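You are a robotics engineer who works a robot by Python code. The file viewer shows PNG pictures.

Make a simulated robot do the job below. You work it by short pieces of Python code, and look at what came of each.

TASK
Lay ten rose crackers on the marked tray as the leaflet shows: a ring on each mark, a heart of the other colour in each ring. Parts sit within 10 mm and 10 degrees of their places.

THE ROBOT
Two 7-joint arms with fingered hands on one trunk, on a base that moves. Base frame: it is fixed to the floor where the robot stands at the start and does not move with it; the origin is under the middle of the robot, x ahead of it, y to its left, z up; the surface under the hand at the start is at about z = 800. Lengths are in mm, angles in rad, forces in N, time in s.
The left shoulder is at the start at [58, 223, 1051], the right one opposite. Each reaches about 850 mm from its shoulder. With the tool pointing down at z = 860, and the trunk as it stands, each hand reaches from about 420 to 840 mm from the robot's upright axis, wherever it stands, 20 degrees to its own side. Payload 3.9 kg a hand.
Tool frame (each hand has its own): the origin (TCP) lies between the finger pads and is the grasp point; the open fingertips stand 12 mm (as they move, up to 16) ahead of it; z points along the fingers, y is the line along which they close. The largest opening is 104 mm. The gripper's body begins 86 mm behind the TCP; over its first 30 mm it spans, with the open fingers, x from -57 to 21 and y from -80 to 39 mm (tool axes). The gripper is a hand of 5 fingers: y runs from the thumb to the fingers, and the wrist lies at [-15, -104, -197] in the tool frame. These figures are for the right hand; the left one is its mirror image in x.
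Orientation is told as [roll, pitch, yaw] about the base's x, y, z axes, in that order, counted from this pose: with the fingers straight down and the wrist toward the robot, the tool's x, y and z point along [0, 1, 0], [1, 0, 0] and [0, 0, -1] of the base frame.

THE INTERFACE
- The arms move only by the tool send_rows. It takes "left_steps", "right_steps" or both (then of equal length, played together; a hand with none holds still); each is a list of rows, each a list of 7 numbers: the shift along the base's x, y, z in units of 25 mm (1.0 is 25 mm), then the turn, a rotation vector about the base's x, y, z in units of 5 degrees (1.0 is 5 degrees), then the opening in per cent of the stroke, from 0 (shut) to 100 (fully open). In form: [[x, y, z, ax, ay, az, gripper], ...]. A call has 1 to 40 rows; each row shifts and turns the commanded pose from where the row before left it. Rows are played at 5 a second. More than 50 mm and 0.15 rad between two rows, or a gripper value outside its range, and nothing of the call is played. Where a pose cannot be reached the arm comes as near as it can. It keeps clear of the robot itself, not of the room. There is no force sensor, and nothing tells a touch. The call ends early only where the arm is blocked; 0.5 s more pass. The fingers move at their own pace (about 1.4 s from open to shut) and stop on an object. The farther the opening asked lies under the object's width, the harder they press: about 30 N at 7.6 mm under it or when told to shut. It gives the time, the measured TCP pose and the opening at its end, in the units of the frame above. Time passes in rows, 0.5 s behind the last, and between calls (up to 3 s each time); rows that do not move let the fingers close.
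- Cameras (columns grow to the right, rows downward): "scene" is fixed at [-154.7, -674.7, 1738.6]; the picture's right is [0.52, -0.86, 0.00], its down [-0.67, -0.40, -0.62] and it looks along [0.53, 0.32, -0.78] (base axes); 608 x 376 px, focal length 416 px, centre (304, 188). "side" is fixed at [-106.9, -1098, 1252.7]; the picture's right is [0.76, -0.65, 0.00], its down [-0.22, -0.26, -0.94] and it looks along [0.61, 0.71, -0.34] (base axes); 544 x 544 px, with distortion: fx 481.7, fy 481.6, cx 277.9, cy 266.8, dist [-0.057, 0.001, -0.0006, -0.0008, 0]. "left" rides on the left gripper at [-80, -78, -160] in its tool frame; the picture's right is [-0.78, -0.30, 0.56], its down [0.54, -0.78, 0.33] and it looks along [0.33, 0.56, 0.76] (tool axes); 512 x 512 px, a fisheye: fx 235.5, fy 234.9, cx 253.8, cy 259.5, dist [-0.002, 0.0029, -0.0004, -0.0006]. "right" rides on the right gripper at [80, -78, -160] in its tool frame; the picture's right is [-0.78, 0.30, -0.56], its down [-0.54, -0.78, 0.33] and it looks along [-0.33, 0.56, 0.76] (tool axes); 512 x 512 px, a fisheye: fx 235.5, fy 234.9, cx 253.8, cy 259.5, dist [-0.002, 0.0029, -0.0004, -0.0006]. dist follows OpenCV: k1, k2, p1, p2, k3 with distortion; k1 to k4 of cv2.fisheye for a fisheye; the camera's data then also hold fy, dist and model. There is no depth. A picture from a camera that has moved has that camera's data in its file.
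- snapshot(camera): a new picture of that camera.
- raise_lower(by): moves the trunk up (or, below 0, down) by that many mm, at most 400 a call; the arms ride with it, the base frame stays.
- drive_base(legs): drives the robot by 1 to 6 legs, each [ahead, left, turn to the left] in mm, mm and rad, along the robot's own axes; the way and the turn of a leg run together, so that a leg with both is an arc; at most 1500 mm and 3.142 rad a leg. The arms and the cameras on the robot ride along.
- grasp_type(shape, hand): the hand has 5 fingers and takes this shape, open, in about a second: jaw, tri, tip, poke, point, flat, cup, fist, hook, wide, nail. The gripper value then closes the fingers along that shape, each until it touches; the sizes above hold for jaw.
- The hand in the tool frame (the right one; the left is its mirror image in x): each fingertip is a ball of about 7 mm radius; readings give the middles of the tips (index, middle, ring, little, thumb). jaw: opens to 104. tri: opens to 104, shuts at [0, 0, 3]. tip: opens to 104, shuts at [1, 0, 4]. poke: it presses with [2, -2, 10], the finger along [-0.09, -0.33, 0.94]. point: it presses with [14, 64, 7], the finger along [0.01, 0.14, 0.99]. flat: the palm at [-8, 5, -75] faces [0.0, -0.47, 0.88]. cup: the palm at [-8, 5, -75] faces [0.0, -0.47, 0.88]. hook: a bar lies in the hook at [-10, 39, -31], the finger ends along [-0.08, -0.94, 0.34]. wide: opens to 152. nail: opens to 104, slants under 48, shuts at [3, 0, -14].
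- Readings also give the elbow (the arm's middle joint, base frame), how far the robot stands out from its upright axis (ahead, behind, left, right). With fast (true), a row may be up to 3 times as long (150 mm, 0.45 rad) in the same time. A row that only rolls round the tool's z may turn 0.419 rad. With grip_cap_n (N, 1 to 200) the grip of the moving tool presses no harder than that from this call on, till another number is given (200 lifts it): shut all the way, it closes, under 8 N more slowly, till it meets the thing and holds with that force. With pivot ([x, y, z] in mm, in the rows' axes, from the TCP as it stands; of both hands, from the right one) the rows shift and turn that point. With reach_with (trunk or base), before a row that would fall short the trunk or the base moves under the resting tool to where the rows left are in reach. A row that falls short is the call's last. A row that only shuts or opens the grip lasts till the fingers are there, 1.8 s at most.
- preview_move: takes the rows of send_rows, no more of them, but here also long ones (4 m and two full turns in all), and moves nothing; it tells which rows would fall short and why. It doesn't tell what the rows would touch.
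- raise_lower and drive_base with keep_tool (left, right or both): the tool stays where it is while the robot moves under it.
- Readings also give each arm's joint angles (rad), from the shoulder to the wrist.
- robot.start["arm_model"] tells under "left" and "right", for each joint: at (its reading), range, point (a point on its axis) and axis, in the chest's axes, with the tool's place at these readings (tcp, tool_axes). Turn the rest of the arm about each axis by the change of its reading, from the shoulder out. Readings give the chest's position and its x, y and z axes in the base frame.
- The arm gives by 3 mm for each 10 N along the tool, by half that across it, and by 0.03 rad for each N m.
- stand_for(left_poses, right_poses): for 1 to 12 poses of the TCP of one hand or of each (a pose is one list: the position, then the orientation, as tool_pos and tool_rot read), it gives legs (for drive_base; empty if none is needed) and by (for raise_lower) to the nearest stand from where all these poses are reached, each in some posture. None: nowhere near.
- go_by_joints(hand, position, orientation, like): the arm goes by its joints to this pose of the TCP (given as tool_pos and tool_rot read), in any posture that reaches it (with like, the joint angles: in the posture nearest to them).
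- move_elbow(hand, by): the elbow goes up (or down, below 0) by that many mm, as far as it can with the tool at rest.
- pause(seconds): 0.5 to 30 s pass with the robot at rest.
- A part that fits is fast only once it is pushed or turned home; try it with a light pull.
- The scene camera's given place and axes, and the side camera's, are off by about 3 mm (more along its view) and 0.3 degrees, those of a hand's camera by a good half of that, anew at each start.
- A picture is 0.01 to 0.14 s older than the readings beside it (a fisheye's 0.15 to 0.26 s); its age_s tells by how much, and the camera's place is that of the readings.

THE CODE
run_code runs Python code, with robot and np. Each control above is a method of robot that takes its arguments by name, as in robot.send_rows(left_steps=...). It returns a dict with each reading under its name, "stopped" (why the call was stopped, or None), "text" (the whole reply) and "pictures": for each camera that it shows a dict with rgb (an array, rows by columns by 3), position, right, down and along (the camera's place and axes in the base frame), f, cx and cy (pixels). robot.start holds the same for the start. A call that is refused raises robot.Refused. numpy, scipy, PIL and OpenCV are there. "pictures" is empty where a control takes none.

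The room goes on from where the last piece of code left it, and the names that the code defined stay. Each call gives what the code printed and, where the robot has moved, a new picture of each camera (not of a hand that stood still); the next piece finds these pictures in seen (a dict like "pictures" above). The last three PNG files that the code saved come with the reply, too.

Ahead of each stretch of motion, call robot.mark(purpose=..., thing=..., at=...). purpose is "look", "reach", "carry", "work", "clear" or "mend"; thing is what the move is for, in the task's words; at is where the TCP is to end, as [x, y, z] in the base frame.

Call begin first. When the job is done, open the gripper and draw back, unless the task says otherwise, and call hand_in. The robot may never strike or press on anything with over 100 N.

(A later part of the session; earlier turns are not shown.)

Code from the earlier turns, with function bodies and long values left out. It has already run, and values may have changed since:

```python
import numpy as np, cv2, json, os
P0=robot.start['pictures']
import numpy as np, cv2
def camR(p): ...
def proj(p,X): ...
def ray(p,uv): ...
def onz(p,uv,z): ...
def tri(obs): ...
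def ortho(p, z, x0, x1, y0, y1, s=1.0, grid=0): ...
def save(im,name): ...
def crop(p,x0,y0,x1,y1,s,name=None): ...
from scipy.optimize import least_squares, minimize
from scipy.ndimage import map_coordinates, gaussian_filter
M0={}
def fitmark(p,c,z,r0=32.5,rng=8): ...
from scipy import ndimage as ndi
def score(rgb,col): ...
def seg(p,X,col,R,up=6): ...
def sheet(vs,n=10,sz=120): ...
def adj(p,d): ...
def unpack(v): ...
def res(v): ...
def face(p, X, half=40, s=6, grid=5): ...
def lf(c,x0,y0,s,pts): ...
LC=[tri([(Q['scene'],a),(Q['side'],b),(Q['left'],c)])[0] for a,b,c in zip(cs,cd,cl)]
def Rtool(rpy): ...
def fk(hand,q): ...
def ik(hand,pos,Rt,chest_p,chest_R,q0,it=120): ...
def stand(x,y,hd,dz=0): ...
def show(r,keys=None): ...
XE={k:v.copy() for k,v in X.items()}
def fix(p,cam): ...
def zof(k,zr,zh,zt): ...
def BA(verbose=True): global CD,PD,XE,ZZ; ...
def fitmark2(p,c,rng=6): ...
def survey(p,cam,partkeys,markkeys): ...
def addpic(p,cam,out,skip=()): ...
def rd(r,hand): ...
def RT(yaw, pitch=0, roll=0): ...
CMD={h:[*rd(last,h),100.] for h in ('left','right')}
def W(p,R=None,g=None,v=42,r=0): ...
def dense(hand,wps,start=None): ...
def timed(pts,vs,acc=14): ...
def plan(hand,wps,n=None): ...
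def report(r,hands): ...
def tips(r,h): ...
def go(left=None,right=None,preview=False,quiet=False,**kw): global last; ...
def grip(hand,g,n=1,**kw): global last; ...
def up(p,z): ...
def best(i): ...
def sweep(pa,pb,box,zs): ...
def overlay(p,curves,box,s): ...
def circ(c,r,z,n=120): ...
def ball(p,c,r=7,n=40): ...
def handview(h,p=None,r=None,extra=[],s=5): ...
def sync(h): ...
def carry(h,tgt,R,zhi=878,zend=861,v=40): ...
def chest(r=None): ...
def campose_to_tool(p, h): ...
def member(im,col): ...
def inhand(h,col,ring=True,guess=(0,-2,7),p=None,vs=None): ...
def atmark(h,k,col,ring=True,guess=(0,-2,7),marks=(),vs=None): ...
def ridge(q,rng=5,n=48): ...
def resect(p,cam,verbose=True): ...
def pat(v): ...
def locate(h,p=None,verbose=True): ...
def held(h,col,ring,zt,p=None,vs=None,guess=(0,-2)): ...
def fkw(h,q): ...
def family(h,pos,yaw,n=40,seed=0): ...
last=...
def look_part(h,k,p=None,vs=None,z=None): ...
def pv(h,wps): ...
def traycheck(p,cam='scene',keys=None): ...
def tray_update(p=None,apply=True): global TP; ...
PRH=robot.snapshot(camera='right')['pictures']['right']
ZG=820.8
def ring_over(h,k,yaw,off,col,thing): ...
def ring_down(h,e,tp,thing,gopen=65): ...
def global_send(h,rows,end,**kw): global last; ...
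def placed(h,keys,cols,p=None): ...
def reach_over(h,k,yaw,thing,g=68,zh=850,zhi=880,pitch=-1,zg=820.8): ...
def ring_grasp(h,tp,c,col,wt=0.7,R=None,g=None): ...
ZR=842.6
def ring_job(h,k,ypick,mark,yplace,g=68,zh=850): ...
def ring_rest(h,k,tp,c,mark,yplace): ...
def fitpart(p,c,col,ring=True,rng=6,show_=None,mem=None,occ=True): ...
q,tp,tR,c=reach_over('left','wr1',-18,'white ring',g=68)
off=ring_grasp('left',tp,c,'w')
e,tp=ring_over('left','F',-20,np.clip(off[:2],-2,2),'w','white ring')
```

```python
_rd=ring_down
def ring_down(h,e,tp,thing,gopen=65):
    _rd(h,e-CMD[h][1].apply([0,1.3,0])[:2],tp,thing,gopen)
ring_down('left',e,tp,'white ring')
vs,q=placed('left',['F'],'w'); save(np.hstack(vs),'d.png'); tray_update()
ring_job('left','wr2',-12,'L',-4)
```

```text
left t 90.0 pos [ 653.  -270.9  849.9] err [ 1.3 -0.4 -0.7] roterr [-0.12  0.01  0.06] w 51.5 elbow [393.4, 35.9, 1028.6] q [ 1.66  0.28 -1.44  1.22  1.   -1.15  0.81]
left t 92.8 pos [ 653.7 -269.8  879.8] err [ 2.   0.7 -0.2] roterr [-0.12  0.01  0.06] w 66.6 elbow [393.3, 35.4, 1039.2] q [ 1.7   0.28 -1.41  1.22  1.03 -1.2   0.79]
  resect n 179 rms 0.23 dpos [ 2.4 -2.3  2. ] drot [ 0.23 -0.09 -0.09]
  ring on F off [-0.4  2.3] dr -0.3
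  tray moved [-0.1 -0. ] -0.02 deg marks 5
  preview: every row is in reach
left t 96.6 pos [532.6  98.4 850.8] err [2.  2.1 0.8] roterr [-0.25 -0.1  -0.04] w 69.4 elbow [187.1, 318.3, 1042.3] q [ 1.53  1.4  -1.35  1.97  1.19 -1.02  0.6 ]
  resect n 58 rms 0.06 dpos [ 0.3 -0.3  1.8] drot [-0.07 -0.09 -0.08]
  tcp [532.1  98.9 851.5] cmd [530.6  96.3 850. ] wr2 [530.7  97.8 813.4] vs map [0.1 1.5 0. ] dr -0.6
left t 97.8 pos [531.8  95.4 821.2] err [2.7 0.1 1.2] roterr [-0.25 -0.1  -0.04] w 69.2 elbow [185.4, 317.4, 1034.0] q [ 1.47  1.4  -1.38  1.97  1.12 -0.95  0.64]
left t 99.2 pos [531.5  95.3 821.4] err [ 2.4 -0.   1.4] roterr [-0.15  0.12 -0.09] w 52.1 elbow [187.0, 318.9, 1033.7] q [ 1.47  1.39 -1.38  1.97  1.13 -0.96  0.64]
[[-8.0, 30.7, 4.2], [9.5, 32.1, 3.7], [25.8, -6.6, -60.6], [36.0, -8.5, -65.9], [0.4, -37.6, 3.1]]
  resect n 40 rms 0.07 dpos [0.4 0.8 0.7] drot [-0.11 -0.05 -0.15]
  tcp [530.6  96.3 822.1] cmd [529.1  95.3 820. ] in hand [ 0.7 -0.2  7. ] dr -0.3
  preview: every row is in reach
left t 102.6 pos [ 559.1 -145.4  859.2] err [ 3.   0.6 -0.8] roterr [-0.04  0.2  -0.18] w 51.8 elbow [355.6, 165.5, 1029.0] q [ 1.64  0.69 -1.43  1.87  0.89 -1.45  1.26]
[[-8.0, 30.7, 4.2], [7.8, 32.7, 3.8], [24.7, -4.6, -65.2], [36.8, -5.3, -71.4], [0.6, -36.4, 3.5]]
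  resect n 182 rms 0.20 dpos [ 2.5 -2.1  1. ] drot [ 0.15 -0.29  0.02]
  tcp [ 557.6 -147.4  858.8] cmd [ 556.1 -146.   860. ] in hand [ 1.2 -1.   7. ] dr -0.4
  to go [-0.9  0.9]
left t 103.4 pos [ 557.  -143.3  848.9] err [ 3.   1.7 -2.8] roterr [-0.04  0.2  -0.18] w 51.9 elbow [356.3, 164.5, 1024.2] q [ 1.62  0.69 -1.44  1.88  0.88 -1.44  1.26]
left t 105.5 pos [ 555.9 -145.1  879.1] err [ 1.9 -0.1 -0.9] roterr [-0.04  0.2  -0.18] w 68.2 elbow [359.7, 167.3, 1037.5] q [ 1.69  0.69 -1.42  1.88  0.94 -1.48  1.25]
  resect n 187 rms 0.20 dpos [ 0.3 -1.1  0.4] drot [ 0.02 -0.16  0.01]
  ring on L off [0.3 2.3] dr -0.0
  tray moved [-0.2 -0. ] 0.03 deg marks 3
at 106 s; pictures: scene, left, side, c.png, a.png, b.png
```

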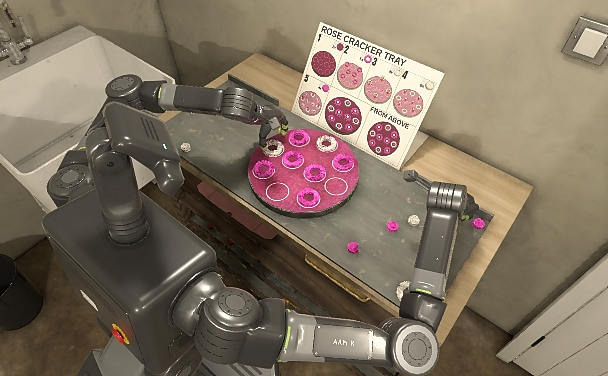

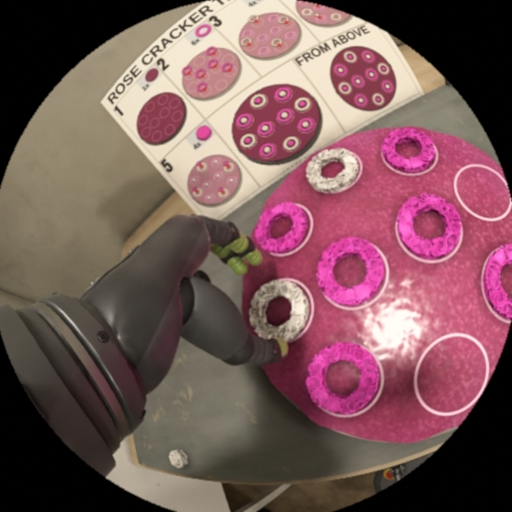

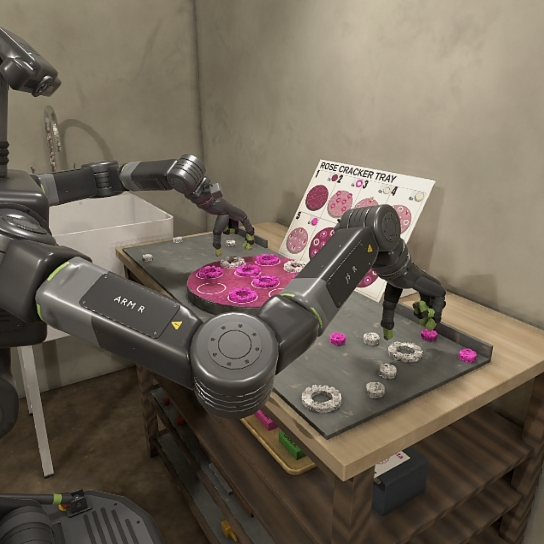

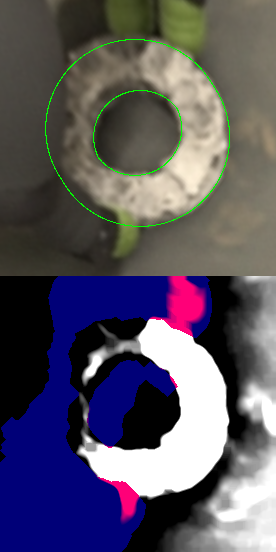

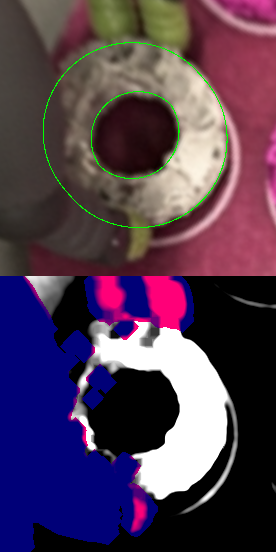

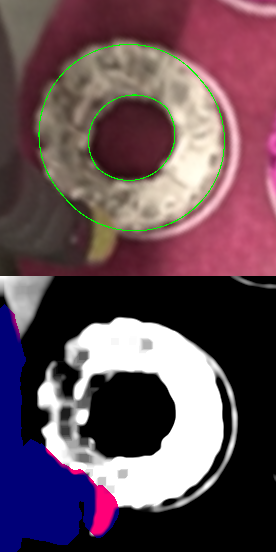

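```python
CMD['left'][0]=CMD['left'][0]+[1.5,0,-0.3]
q,tp,tR,c=reach_over('left','wh1',-15,'white heart',g=42,zh=858)
print(last['left_fingertips'])
q,tp,tR,c=look_part('right','wr3')
robot.mark(purpose='reach',thing='white ring',at=up(c,ZG).round(1).tolist())
ring_rest('right','wr3',tp,c,'R',-10)
```

```text
preview: every row is in reach
left t 108.7 pos [694.6  66.2 856.3] err [-0.1  2.3 -1.7] roterr [ 0.23 -0.03  0.11] w 44.0 elbow [311.5, 226.8, 1029.1] q [ 1.61  0.91 -1.34  1.26  1.3  -1.02  0.25]
few mark points 0
  tcp [694.   65.9 855.6] cmd [694.7  63.9 858. ] wh1 [694.5  64.4 816.2] vs map [-0.2  0.5  0. ] dr 0.3
[[-9.5, 29.2, 4.2], [9.5, 28.8, 3.6], [25.1, -7.3, -55.4], [36.7, -8.3, -62.6], [0.3, -30.2, 3.3]]
few mark points 0
  tcp [ 553.8 -673.1  864.4] cmd [ 555.4 -672.4  862. ] wr3 [ 555.1 -674.3  813.4] vs map [-0.2 -2.   0. ] dr -0.1
right t 109.9 pos [ 557.1 -674.   821.6] err [ 0.4 -0.3  2.2] roterr [ 0.23 -0.03  0.05] w 72.1 elbow [153.9, -697.7, 942.6] q [ 1.16  0.89 -0.75  1.43  0.87 -1.24  0.46]
right t 111.3 pos [ 556.7 -674.2  821.7] err [-0.  -0.5  2.3] roterr [ 0.26  0.08 -0.07] w 50.7 elbow [155.3, -698.2, 948.9] q [ 1.16  0.89 -0.75  1.43  0.88 -1.24  0.46]
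[[9.4, 32.5, 4.4], [-10.3, 30.2, 3.9], [-24.2, -7.0, -60.0], [-35.7, -7.5, -66.2], [-0.3, -36.3, 3.8]]
few mark points 0
  tcp [ 556.8 -674.3  821.5] cmd [ 556.7 -673.7  819.4] in hand [ 2.1 -0.4  7. ] dr -0.4
  preview: every row is in reach
right t 114.3 pos [ 524.4 -376.3  860.6] err [-1.   1.5  0.6] roterr [-0.4   0.04 -0.09] w 36.0 elbow [259.3, -593.6, 931.3] q [ 1.29  0.46 -0.97  1.84  0.62 -1.73  1.01]
[[9.3, 24.7, 4.1], [-8.2, 25.3, 4.3], [-26.1, -7.4, -54.6], [-36.3, -9.1, -61.5], [0.5, -26.0, 3.0]]
  resect n 204 rms 0.17 dpos [1.1 0.7 2.9] drot [ 0.09 -0.07 -0.  ]
  tcp [ 526.5 -376.1  863.7] cmd [ 525.4 -377.8  860. ] in hand [-7.1 71.1  8.1] dr -1.5
  to go [-70.   19.9]
Traceback (most recent call last):
  File "code43", line 7, in <module>
    ring_rest('right','wr3',tp,c,'R',-10)
    ~~~~~~~~~^^^^^^^^^^^^^^^^^^^^^^^^^^^^
  File "code39", line 14, in ring_rest
    assert np.linalg.norm(e)<6 and 46<last[h+'_gripper_width']<58
           ^^^^^^^^^^^^^^^^^^^^^^^^^^^^^^^^^^^^^^^^^^^^^^^^^^^^^^
AssertionError
at 114 s; pictures: scene, right, left, side, c.png, a.png
```

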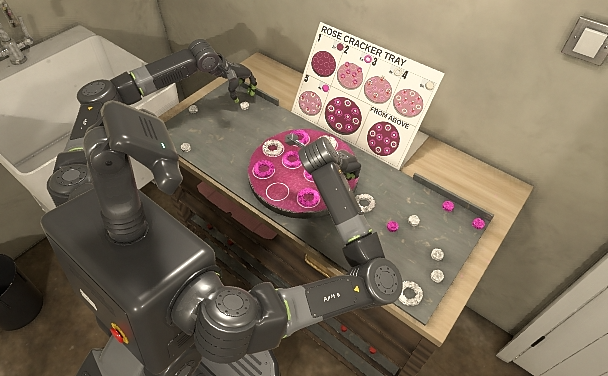

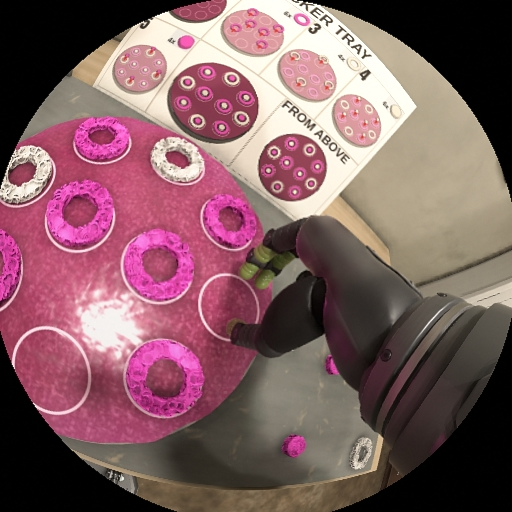

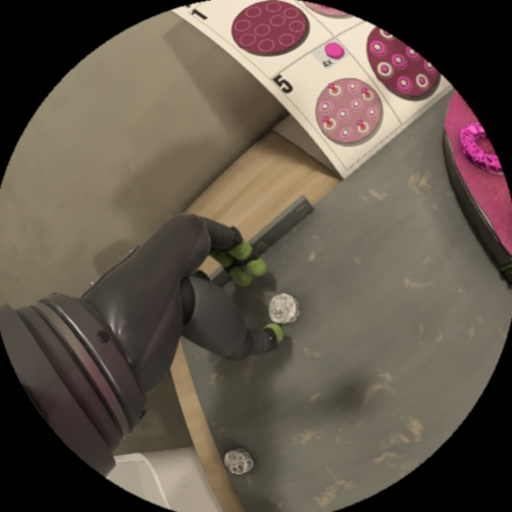

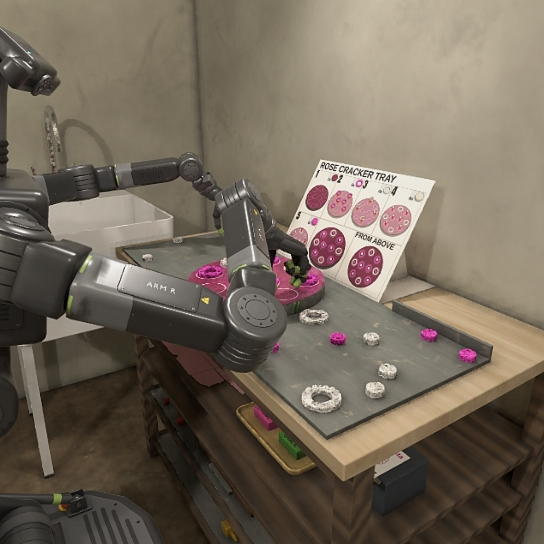

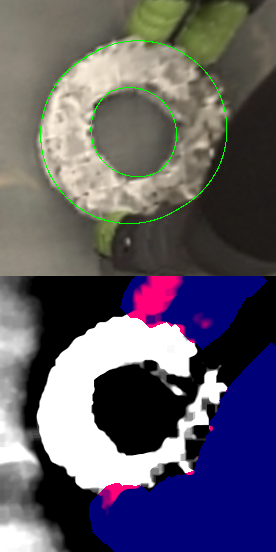

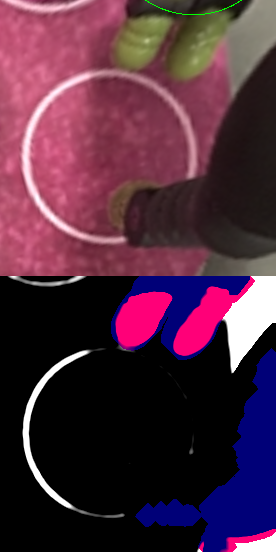

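```python
S5=seen
g0=onz(fix(S5['side'],'side'),[314,316],813.4); print(g0)
vs=[]
for cam in ('side','scene'):
    c,dr=fitpart(fix(S5[cam],cam),g0,'w',show_=vs); print(cam,c.round(1),dr)
    if cam=='side': g0=c
for k in ['ph2','wh4','ph3','ph4','wh5','wh6']:
    c,dr=fitpart(fix(S5['scene'],'scene'),XE[k],k[0],False); print(k,(c-XE[k]).round(1))
tray_update(S5['scene'])
v2,q=placed('right',['FR','iR','NR','iL','FL','F'],'pppppw',S5['right'])
save(np.hstack(vs),'a.png'); crop(S5['side'],270,280,400,360,8,'b.png'); print(g0)
```

```text
[ 533.64317852 -463.06022588  813.4       ]
side [ 536.4 -458.7  813.4] -1.5
scene [ 533.8 -463.7  813.4] -1.5
ph2 [-0.2 -0.1  0. ]
wh4 [ 2.5 -0.4  0. ]
ph3 [-0.4 -0.1  0. ]
ph4 [-0.1  0.4  0. ]
wh5 [0.1 0.6 0. ]
wh6 [ 0. -0.  0.]
  tray moved [-0.3 -0.3] -0.18 deg marks 2
  resect n 204 rms 0.17 dpos [1.1 0.6 2.9] drot [ 0.09 -0.06 -0.01]
  ring on FR off [ 2.  -0.3] dr 1.2
  ring on iR off [ 1.2 -0.4] dr 0.2
  ring on NR off [ 1. -0.] dr 0.1
  ring on iL off [2.5 1. ] dr 0.8
  ring on FL off [1.6 2.6] dr 1.5
  ring on F off [-0.1  2.6] dr 0.6
[ 536.3634415  -458.68913232  813.4       ]
at 114 s; pictures: a.png, b.png
```

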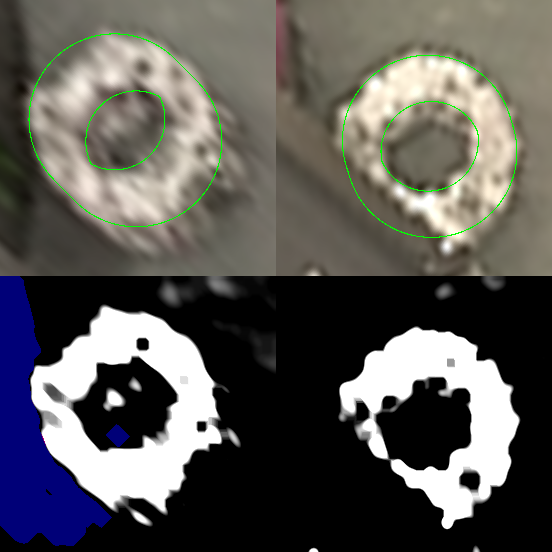

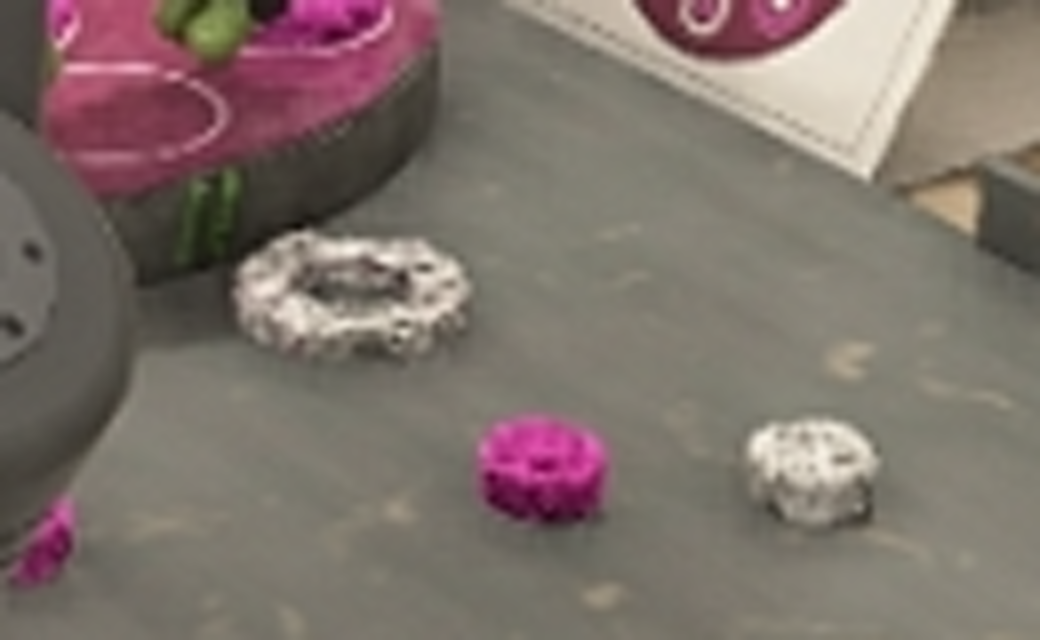

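```python
WR3_before=PRH
XE['wr3']=np.array([533.6,-463.0,813.4])
CMD['right'][0]=CMD['right'][0]+[-0.3,0.5,1.5]
t=XE['wr3']; p=CMD['right'][0]
robot.mark(purpose='mend',thing='white ring',at=up(t,820).round(1).tolist())
go(right=[W(up(p+[0,-12,0],872),g=40,v=20,r=10),W(up(t,872),RT(-4,-1),68,r=14),W(up(t,856),v=20)])
vs=[]; PM=robot.snapshot(camera='right')['pictures']['right']; q,tp,tR,c=look_part('right','wr3',PM,vs)
o1=ortho(q,816,c[0]-36,c[0]+36,c[1]-36,c[1]+36,8)
c0=np.array([555.4,-672.4,816]); 
o2=ortho(fix(P0['side'],'side'),816,c0[0]-36,c0[0]+36,c0[1]-36,c0[1]+36,8)
save(np.hstack([o1,o2]),'a.png'); save(np.hstack(vs),'b.png')
print([k for k in globals() if k.startswith('P') and len(k)<5]); print(os.listdir('.')[:60])
```

```text
right t 116.2 pos [ 533.6 -464.7  854.3] err [ 0.  -1.7 -1.7] roterr [ 0.02  0.31 -0.07] w 68.5 elbow [209.1, -654.5, 935.3] q [ 1.24  0.68 -0.88  1.8   0.77 -1.52  0.76]
  resect n 134 rms 0.18 dpos [-0.2  0.2  0.1] drot [0.11 0.18 0.08]
  tcp [ 534.5 -463.7  854.3] cmd [ 533.6 -463.   856. ] wr3 [ 531.5 -463.7  813.4] vs map [-2.1 -0.7  0. ] dr -0.0
['P0', 'Pts', 'PICS', 'P1', 'PD', 'P2', 'P3', 'PH', 'PL', 'PRH', 'PM']
['now.json', '.link', '.new', 'a.png', '.mark', 'c.png', '.shown', 'd.png', 'lib.py', 'printed.txt', 'pics', 'b.png']
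at 116 s; pictures: scene, right, side, a.png, b.png
```

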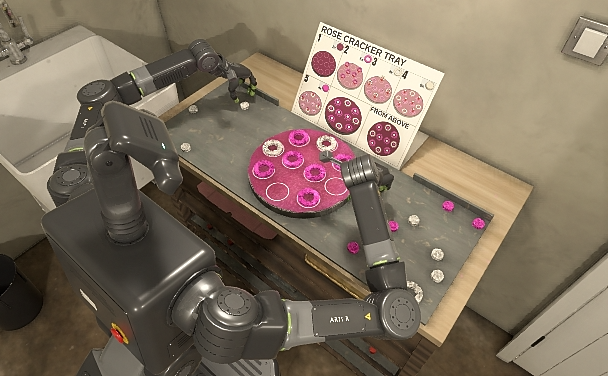

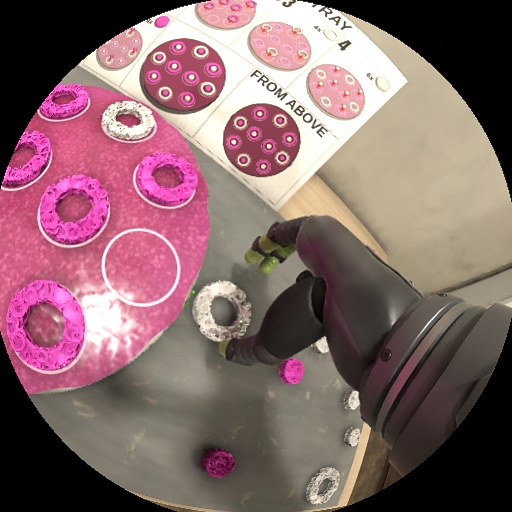

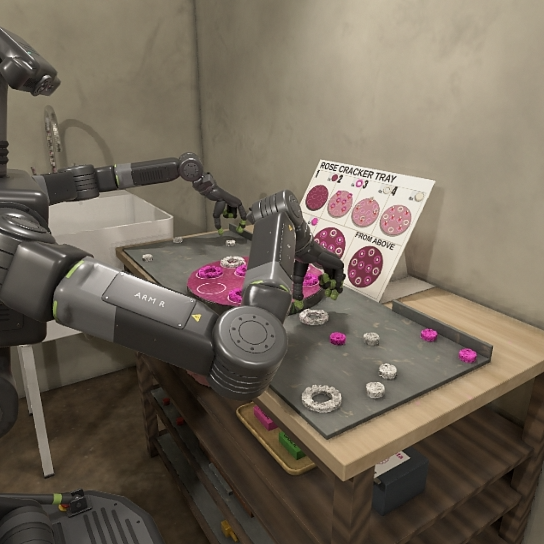

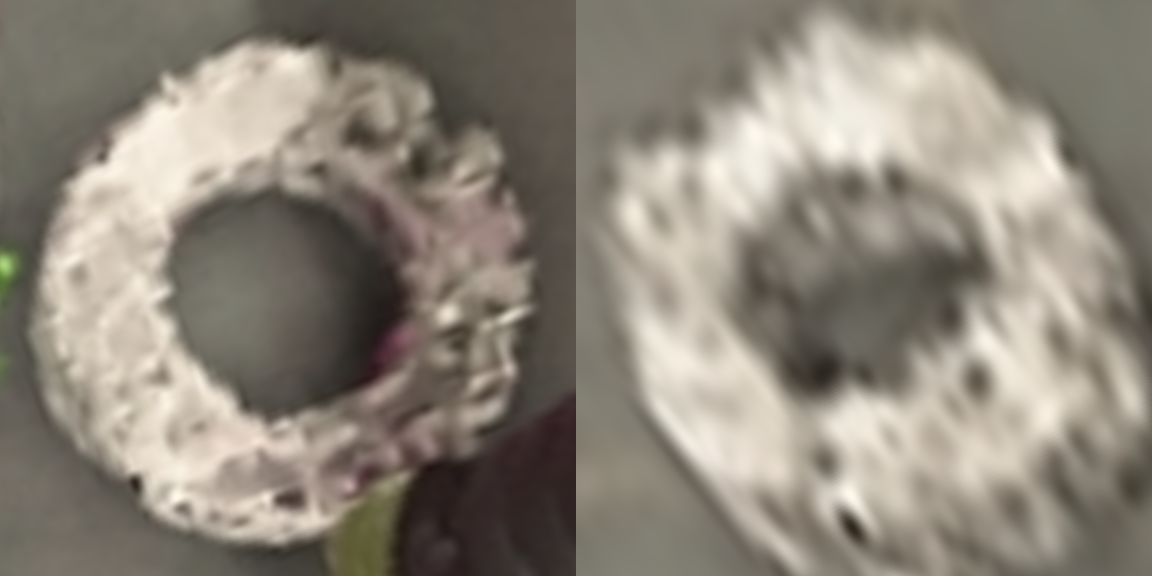

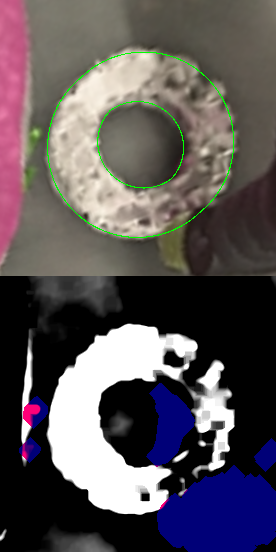

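```python
CMD['right'][0]=CMD['right'][0]+[0.3,-0.8,-1.3]
ZG=819.6
robot.mark(purpose='mend',thing='white ring',at=up(c,820).round(1).tolist())
off=ring_grasp('right',tp,c,'w')
crop(robot.snapshot(camera='side')['pictures']['side'],280,280,360,340,10,'b.png')
```

```text
right t 117.3 pos [ 530.7 -463.   819.9] err [-0.5  0.5 -0.2] roterr [-0.04  0.26  0.1 ] w 68.5 elbow [198.9, -654.3, 920.5] q [ 1.17  0.69 -0.9   1.81  0.72 -1.46  0.77]
right t 119.2 pos [ 530.8 -463.1  820.2] err [-0.4  0.4  0.1] roterr [-0.04  0.32 -0.07] w 51.3 elbow [198.9, -654.3, 920.5] q [ 1.17  0.69 -0.9   1.81  0.73 -1.46  0.77]
[[8.4, 33.0, 4.0], [-7.9, 32.2, 4.2], [-25.2, -5.1, -64.0], [-36.2, -7.5, -68.8], [-0.6, -33.8, 3.4]]
  resect n 121 rms 0.15 dpos [ 0.   0.5 -1. ] drot [0.06 0.14 0.05]
  tcp [ 531.6 -464.3  821.1] cmd [ 531.2 -463.5  820.1] in hand [1.8 1.2 7. ] dr -1.0
at 119 s; pictures: scene, right, side, c.png, b.png
```

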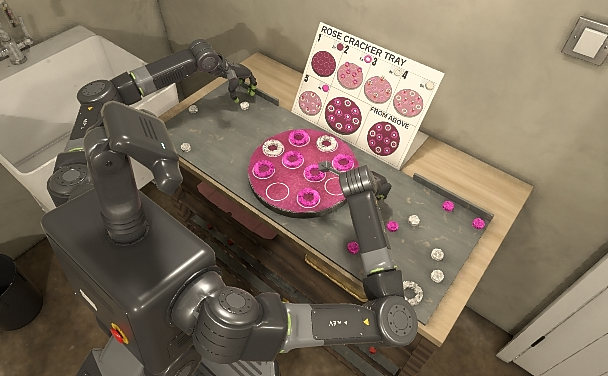

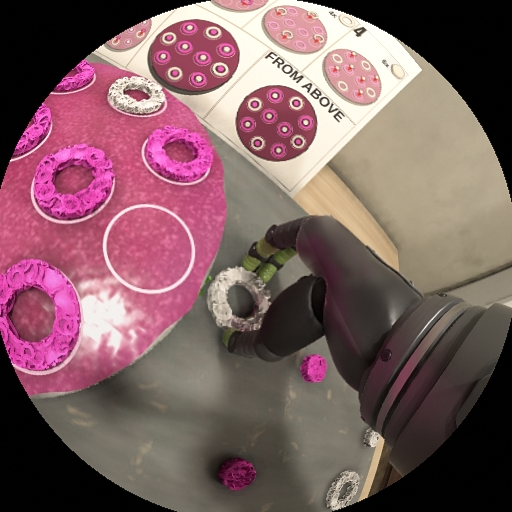

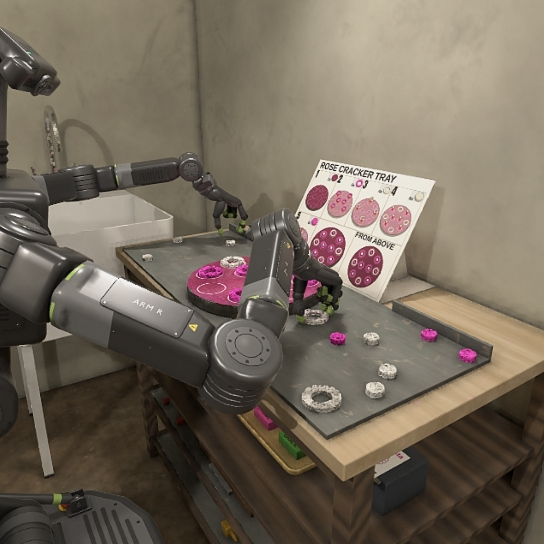

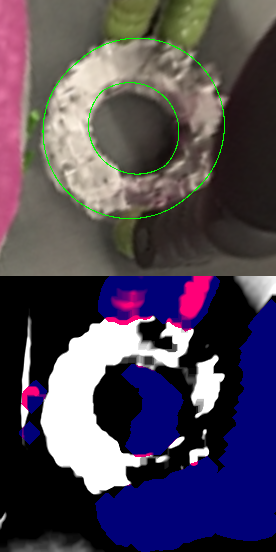

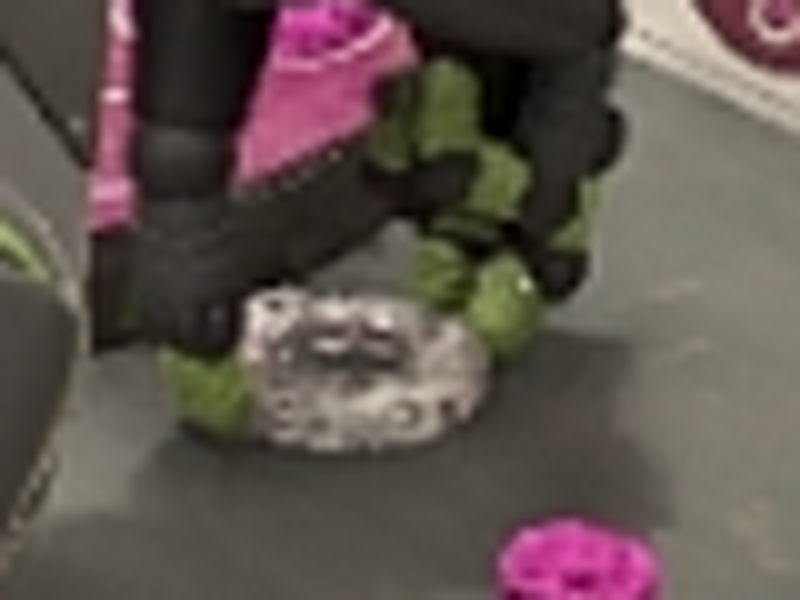

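```python
def carry(h,tgt,R,zhi=876,zend=861,v=32,rb=30):
    p=CMD[h][0]
    return [W(up(p,p[2]+16),v=8,r=4),W(up(p,zhi),v=18,r=rb),W(up(tgt,zhi),R,v=v,r=14),W(up(tgt,zend),v=12)]
e,tp=ring_over('right','R',-10,(0.8,0.3),'w','white ring')
```

```text
preview: every row is in reach
right t 121.7 pos [ 525.3 -375.   858.3] err [ 0.3  1.4 -1.7] roterr [0.07 0.07 0.32] w 50.9 elbow [252.3, -600.2, 931.0] q [ 1.29  0.47 -0.97  1.84  0.63 -1.71  1.01]
[[8.4, 33.0, 4.0], [-7.9, 32.2, 4.2], [-24.4, -3.8, -66.1], [-36.7, -5.0, -71.4], [-0.6, -33.8, 3.4]]
  resect n 176 rms 0.14 dpos [ 1.5  0.1 -0.9] drot [ 0.04  0.12 -0.08]
  tcp [ 526.6 -376.3  858.8] cmd [ 525.  -376.4  860. ] in hand [2.  0.4 7. ] dr -1.1
  to go [-2.1 -1.3]
at 122 s; pictures: scene, right, side, a.png
```

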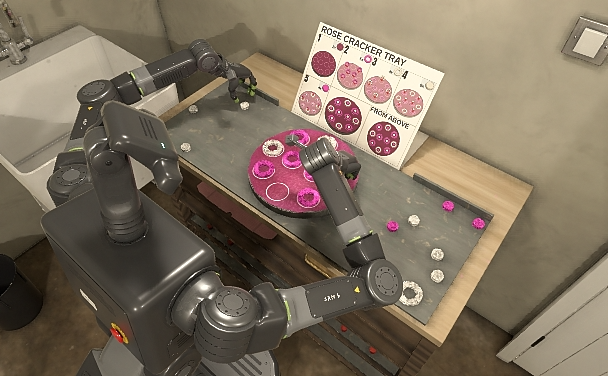

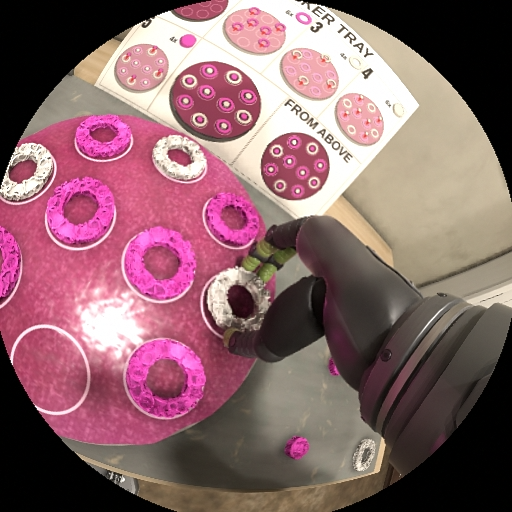

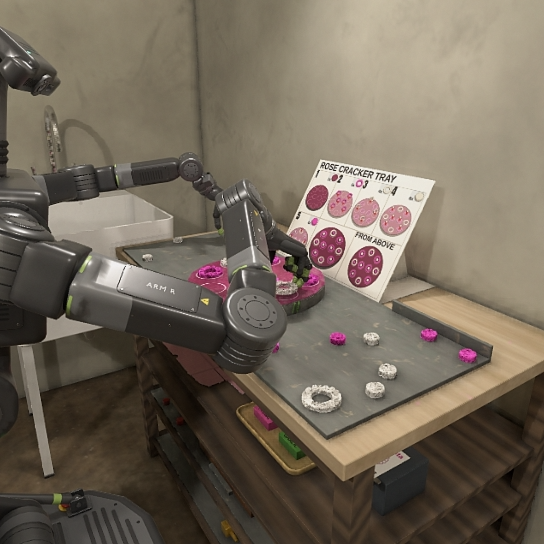

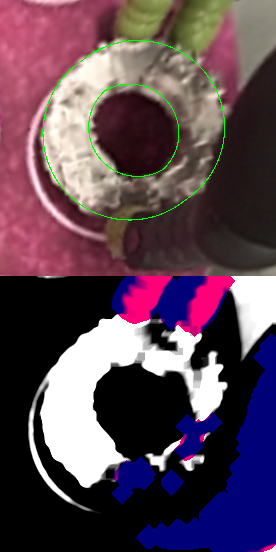

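```python
ring_down('right',e+[0.6,0.4],tp,'white ring')
vs,q=placed('right',['R'],'w'); save(np.hstack(vs),'b.png'); tray_update()
t=XE['wr4']
ok=pv('right',[W(up(t,880),RT(22,-1),68,r=26),W(up(t,820)),W(up(t,876),r=30),W(up(XE['N'],876),RT(8,-1),r=14),W(up(XE['N'],850)),W(up(XE['N'],880)),W(up(XE['wh4'],880),RT(0)),W(up(XE['wh4'],820)),W(up(XE['wh4'],880)),W(up(XE['FR'],880)),W(up(XE['F'],860))])
assert ok
q,tp,tR,c=reach_over('right','wr4',22,'white ring',g=68)
```

```text
right t 122.4 pos [ 521.7 -376.1  852.4] err [-0.5  1.1  0.3] roterr [0.07 0.07 0.32] w 50.9 elbow [252.8, -602.5, 924.4] q [ 1.27  0.48 -0.97  1.85  0.62 -1.7   1.02]
right t 124.5 pos [ 522.7 -376.8  880.9] err [0.5 0.4 0.9] roterr [0.06 0.02 0.32] w 68.4 elbow [261.4, -599.8, 940.7] q [ 1.32  0.46 -0.94  1.85  0.66 -1.76  1.  ]
  resect n 168 rms 0.14 dpos [ 0.7  0.4 -2.5] drot [0.07 0.23 0.05]
  ring on R off [-1.5  1.6] dr 0.2
  tray moved [-0.3 -0.3] -0.18 deg marks 2
  preview: every row is in reach
  preview: every row is in reach
right t 128.1 pos [ 342.7 -671.6  850.3] err [0.1 0.3 0.3] roterr [-0.07 -0.13  0.34] w 69.9 elbow [-54.4, -750.4, 1085.8] q [ 0.8   1.72 -0.74  1.96  1.86 -0.79 -0.34]
  resect n 32 rms 0.22 dpos [-1.8 -0.5 -0.3] drot [ 0.23 -0.09  0.08]
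  tcp [ 341.9 -672.9  850.1] cmd [ 342.6 -671.9  850. ] wr4 [ 343.7 -671.8  813.4] vs map [1.2 0.1 0. ] dr -0.4
at 128 s; pictures: scene, right, side, b.png, a.png
```

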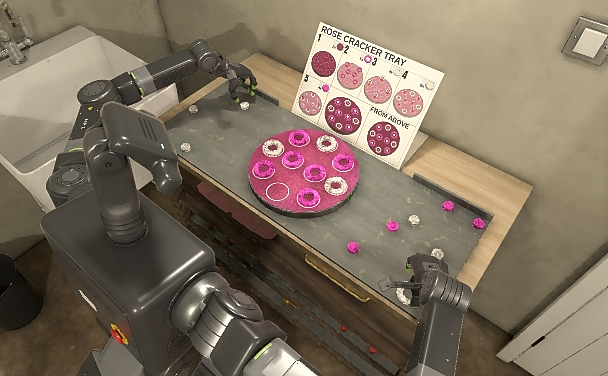

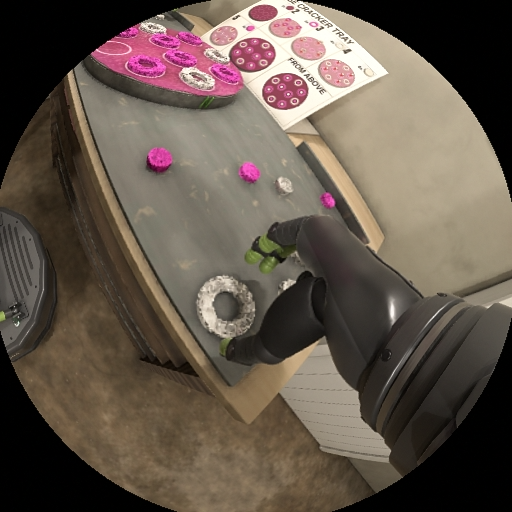

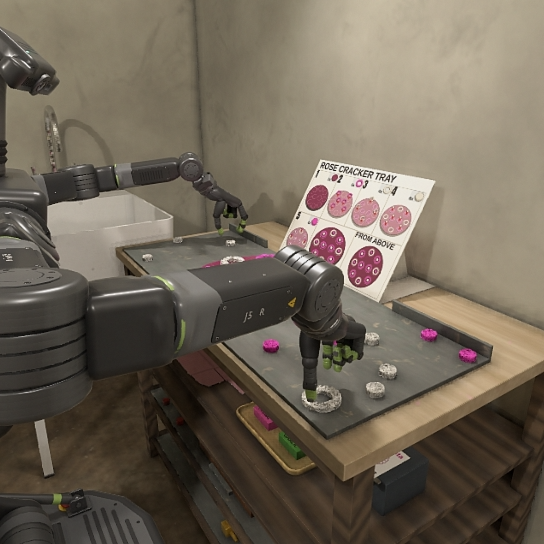

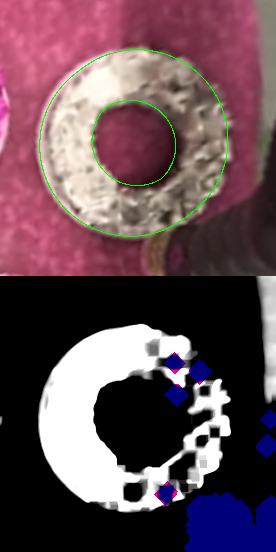

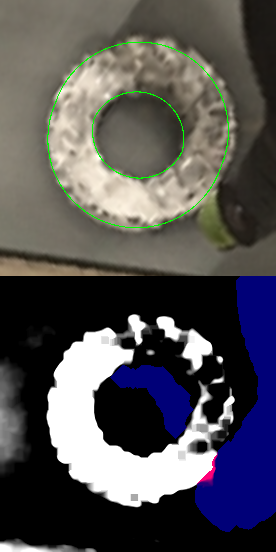

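```python
t=up(c,820)
ok=pv('right',[W(t+[0,0,14],v=22,r=5),W(t,v=7),W(t+[0,0,16],v=8),W(up(t,876),v=18,r=30),W(up(XE['N'],876),RT(8,-1),v=32,r=14),W(up(XE['N'],850),v=12)])
assert ok
off=ring_grasp('right',tp,c,'w')
assert 46<last['right_gripper_width']<58
e,tp=ring_over('right','N',8,np.clip(off[:2],-2,2),'w','white ring')
```

```text
preview: every row is in reach
right t 129.4 pos [ 343.1 -670.9  820.8] err [-1.1  0.3  1.1] roterr [ 0.06 -0.01  0.29] w 69.9 elbow [-47.8, -749.4, 1081.7] q [ 0.76  1.7  -0.78  1.95  1.82 -0.72 -0.35]
right t 130.2 pos [ 343.3 -670.6  821.2] err [-0.9  0.6  1.5] roterr [ 0.06 -0.01  0.29] w 52.3 elbow [-45.6, -752.7, 1082.1] q [ 0.76  1.69 -0.78  1.95  1.81 -0.72 -0.35]
[[8.6, 30.2, 3.8], [-7.9, 31.0, 4.8], [-24.7, -7.5, -55.6], [-38.0, -8.2, -62.0], [-0.4, -38.5, 2.8]]
few mark points 19
  tcp [ 345.  -671.1  821.8] cmd [ 344.2 -671.2  819.7] in hand [ 0.  -0.6  7. ] dr -0.1
  preview: every row is in reach
right t 135.1 pos [ 424.5 -244.2  861.1] err [-1.5  1.   1.1] roterr [0.09 0.21 0.2 ] w 51.0 elbow [279.3, -547.9, 929.8] q [ 1.32  0.3  -1.13  2.1   0.68 -1.81  1.14]
[[8.6, 30.2, 3.8], [-7.5, 30.8, 4.1], [-25.1, -3.9, -66.0], [-37.7, -4.6, -71.8], [0.6, -36.0, 2.5]]
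  resect n 89 rms 0.13 dpos [ 0.4  1.8 -0.4] drot [ 0.06 -0.07 -0.  ]
  tcp [ 425.6 -243.8  860. ] cmd [ 426.  -245.2  860. ] in hand [-0.2 -1.1  7. ] dr -0.4
  to go [ 0.8 -1. ]
at 135 s; pictures: scene, right, side, c.png, a.png
```

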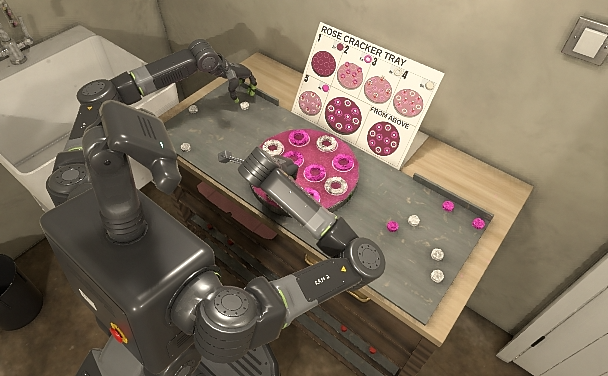

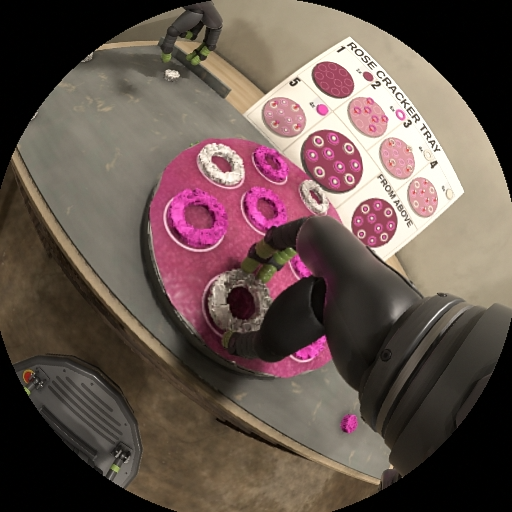

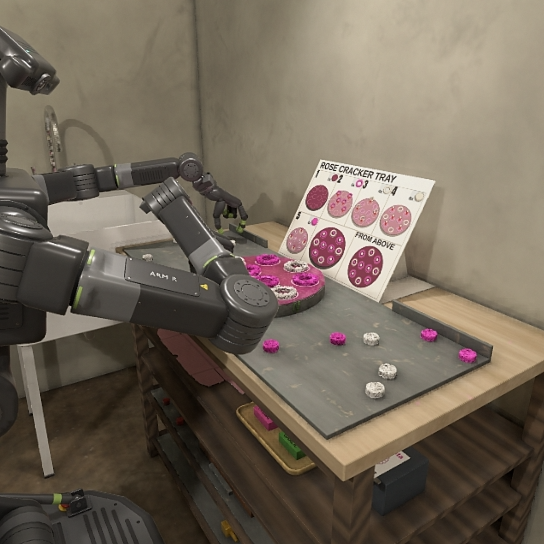

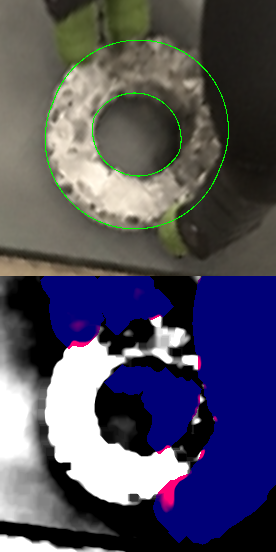

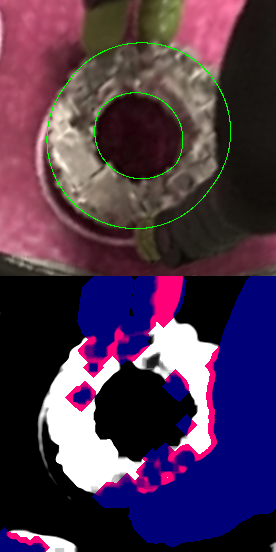

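```python
ring_down('right',e,tp,'white ring')
PN=robot.snapshot(camera='right')['pictures']['right']
vs,q=placed('right',['N','NL','L','iL'],'wpwp',PN); save(np.hstack(vs),'b.png')
q,tp,tR,c=reach_over('right','wh4',-5,'white heart',g=42,zh=848)
print(last['right_fingertips'])
COL={k:('w' if k in ('F','L','N','R') else 'p') for k in M0}
def ringmap(p,cam):
    q=fix(p,cam); o={}; vs=[]
    for k in M0:
        c,dr=fitpart(q,up(XE[k],ZR),COL[k],show_=vs,occ=False); o[k]=c
    print(cam,{k:(o[k]-XE[k])[:2].round(1).tolist() for k in o}); return o,vs
PS=robot.snapshot(camera='scene')['pictures']['scene']
o,vs=ringmap(PS,'scene'); save(ortho(fix(PS,'scene'),ZR,360,720,-440,-80,2.5),'c.png')
```

```text
right t 136.0 pos [ 424.6 -245.1  851.8] err [-0.9  1.3  1.6] roterr [0.1 0.1 0.2] w 51.0 elbow [279.6, -548.4, 928.0] q [ 1.3   0.31 -1.14  2.1   0.66 -1.79  1.13]
right t 138.2 pos [ 423.4 -247.1  879.8] err [-2.1 -0.7 -0.2] roterr [-0.01  0.08  0.19] w 69.5 elbow [289.6, -552.9, 949.1] q [ 1.39  0.3  -1.13  2.1   0.75 -1.82  1.16]
  resect n 89 rms 0.16 dpos [ 0.4  1.8 -1.7] drot [ 0.04 -0.13  0.14]
  ring on N off [-1.  -2.6] dr -0.8
  ring on NL off [3.1 0.3] dr 0.8
  ring on L off [0.6 2.3] dr 0.6
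  ring on iL off [2.7 0.2] dr 1.5
  preview: every row is in reach
right t 141.8 pos [ 544.2 -603.3  850. ] err [-0.1  0.4  2. ] roterr [-0.25 -0.24 -0.05] w 43.1 elbow [155.3, -704.2, 960.4] q [ 1.24  0.92 -0.86  1.61  0.97 -1.28  0.49]
few mark points 17
  tcp [ 544.8 -603.4  850.4] cmd [ 544.3 -603.7  848. ] wh4 [ 545.2 -603.4  816.2] vs map [1.  0.3 0. ] dr 0.6
[[8.1, 28.8, 4.1], [-8.9, 28.4, 4.4], [-24.3, -6.4, -55.1], [-36.0, -7.5, -61.7], [-0.2, -28.7, 3.0]]
scene {'FL': [2.2, 3.1], 'F': [-0.6, 2.7], 'FR': [2.2, 0.3], 'L': [-0.4, 1.8], 'iL': [2.6, 1.2], 'iR': [1.6, 0.4], 'R': [-2.7, -0.2], 'NL': [2.8, 1.5], 'N': [-2.3, -2.0], 'NR': [1.5, 0.6]}
at 142 s; pictures: scene, right, side, b.png, a.png, c.png
```

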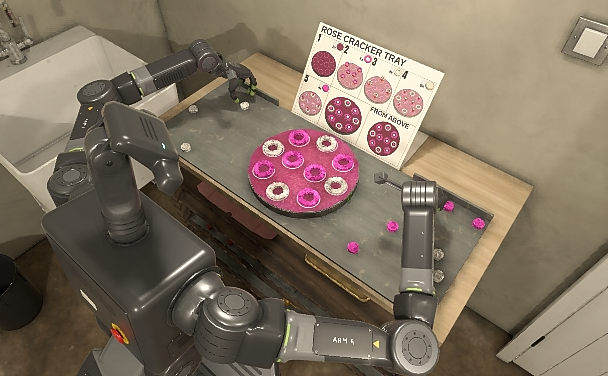

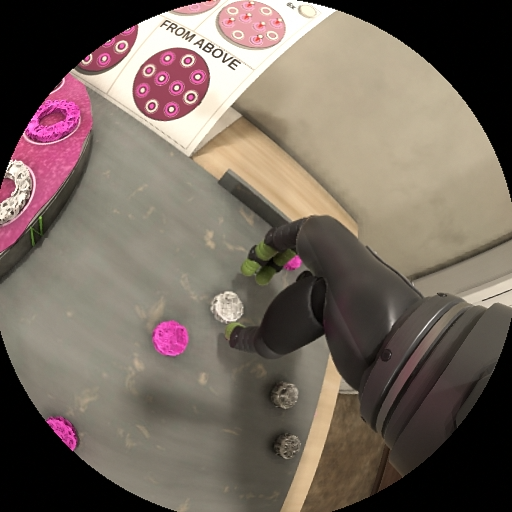

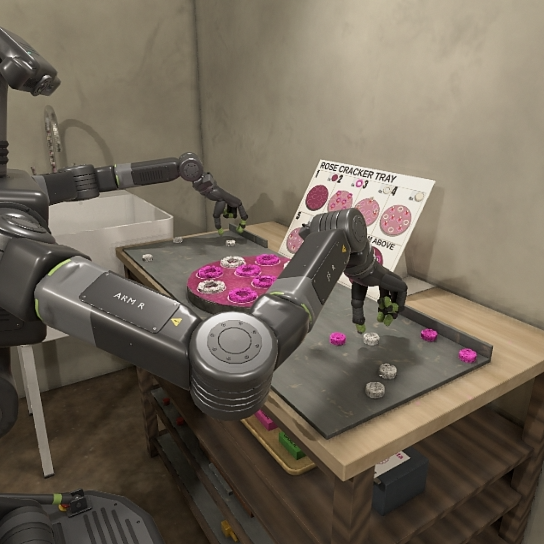

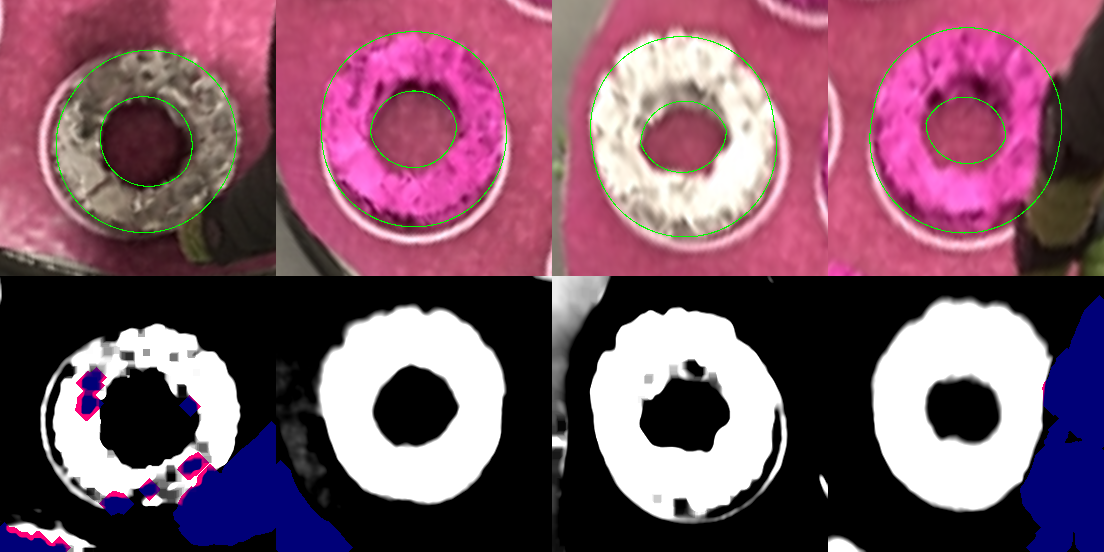

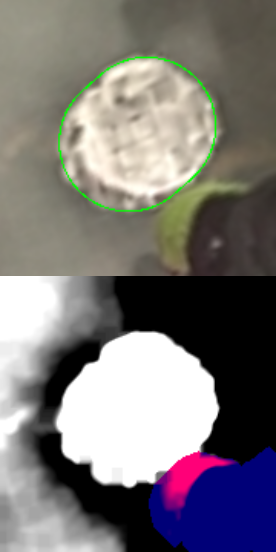

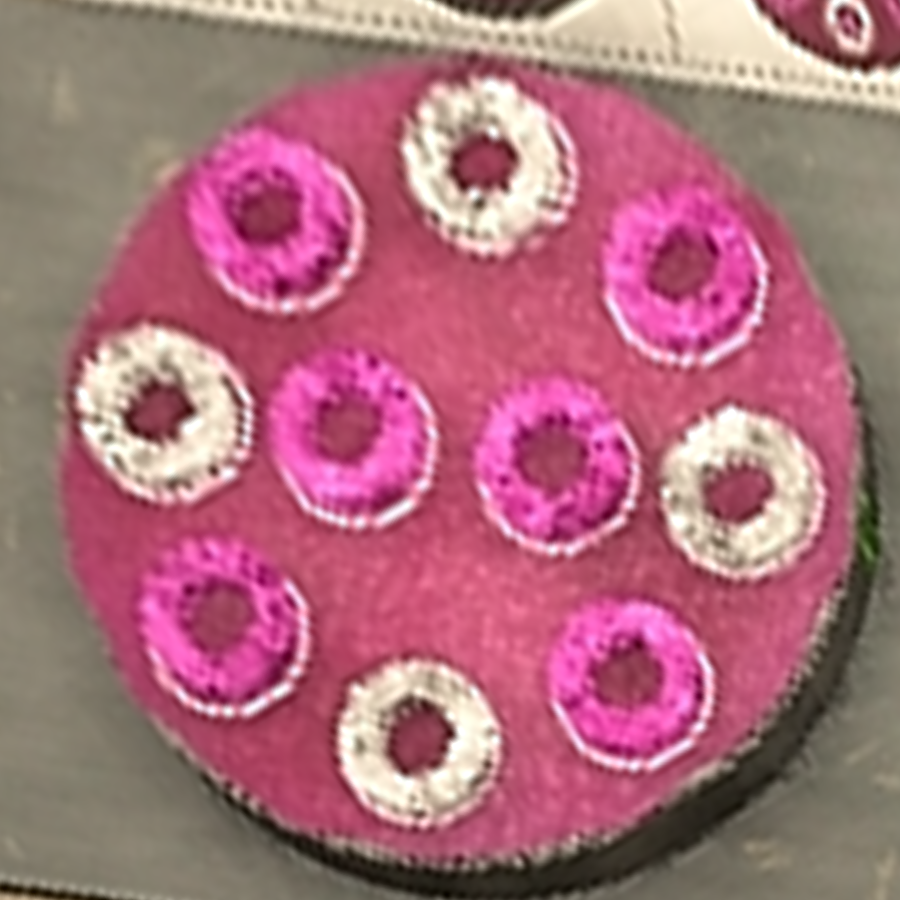

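```python
ROFF=dict(FL=(2.0,2.9),F=(-0.2,2.5),FR=(2.0,-0.4),L=(0.4,2.2),iL=(2.5,1.0),iR=(1.1,-0.5),R=(-1.5,1.0),NL=(2.9,0.7),N=(-1.3,-2.5),NR=(0.9,-0.4))
RING={k:up(XE[k]+[*ROFF[k],0],ZR) for k in M0}
def leaf(q,u0,u1,v0,v1,s=8):
    Wd=np.linalg.norm(LC[1]-LC[0]); Hh=np.linalg.norm(LC[3]-LC[0])
    U,V=np.meshgrid(np.linspace(u0,u1,int((u1-u0)*Wd*s)),np.linspace(v0,v1,int((v1-v0)*Hh*s))); U=U[...,None]; V=V[...,None]
    Pts=(1-V)*((1-U)*LC[0]+U*LC[1])+V*((1-U)*LC[3]+U*LC[2]); uv=proj(q,Pts).astype(np.float32)
    return cv2.remap(np.ascontiguousarray(q['rgb']),uv[...,0],uv[...,1],cv2.INTER_LANCZOS4)
qa=fix(S5['right'],'right'); qb=fix(S5['left'],'left')
save(np.vstack([leaf(qa,0.38,1.02,0.07,0.24,5),leaf(qa,0.1,0.74,0.52,1.0,5)[:,:]]) if leaf(qa,0.38,1.02,0.07,0.24,5).shape[1]==leaf(qa,0.1,0.74,0.52,1.0,5).shape[1] else leaf(qa,0.1,1.02,0.07,1,3.5),'a.png')
qn_=fix(seen['right'],'right')
save(np.hstack([face(qn_,XE['wh4'],20,10),face(qn_,XE['wh6'],20,10),face(qn_,XE['ph1'],20,10),leaf(qb,0.15,0.29,0.5,0.5+0.4*100/np.linalg.norm(LC[3]-LC[0])+1e-4,10)[:400,:400]]),'b.png')
```

```text
at 142 s; pictures: a.png, b.png
```

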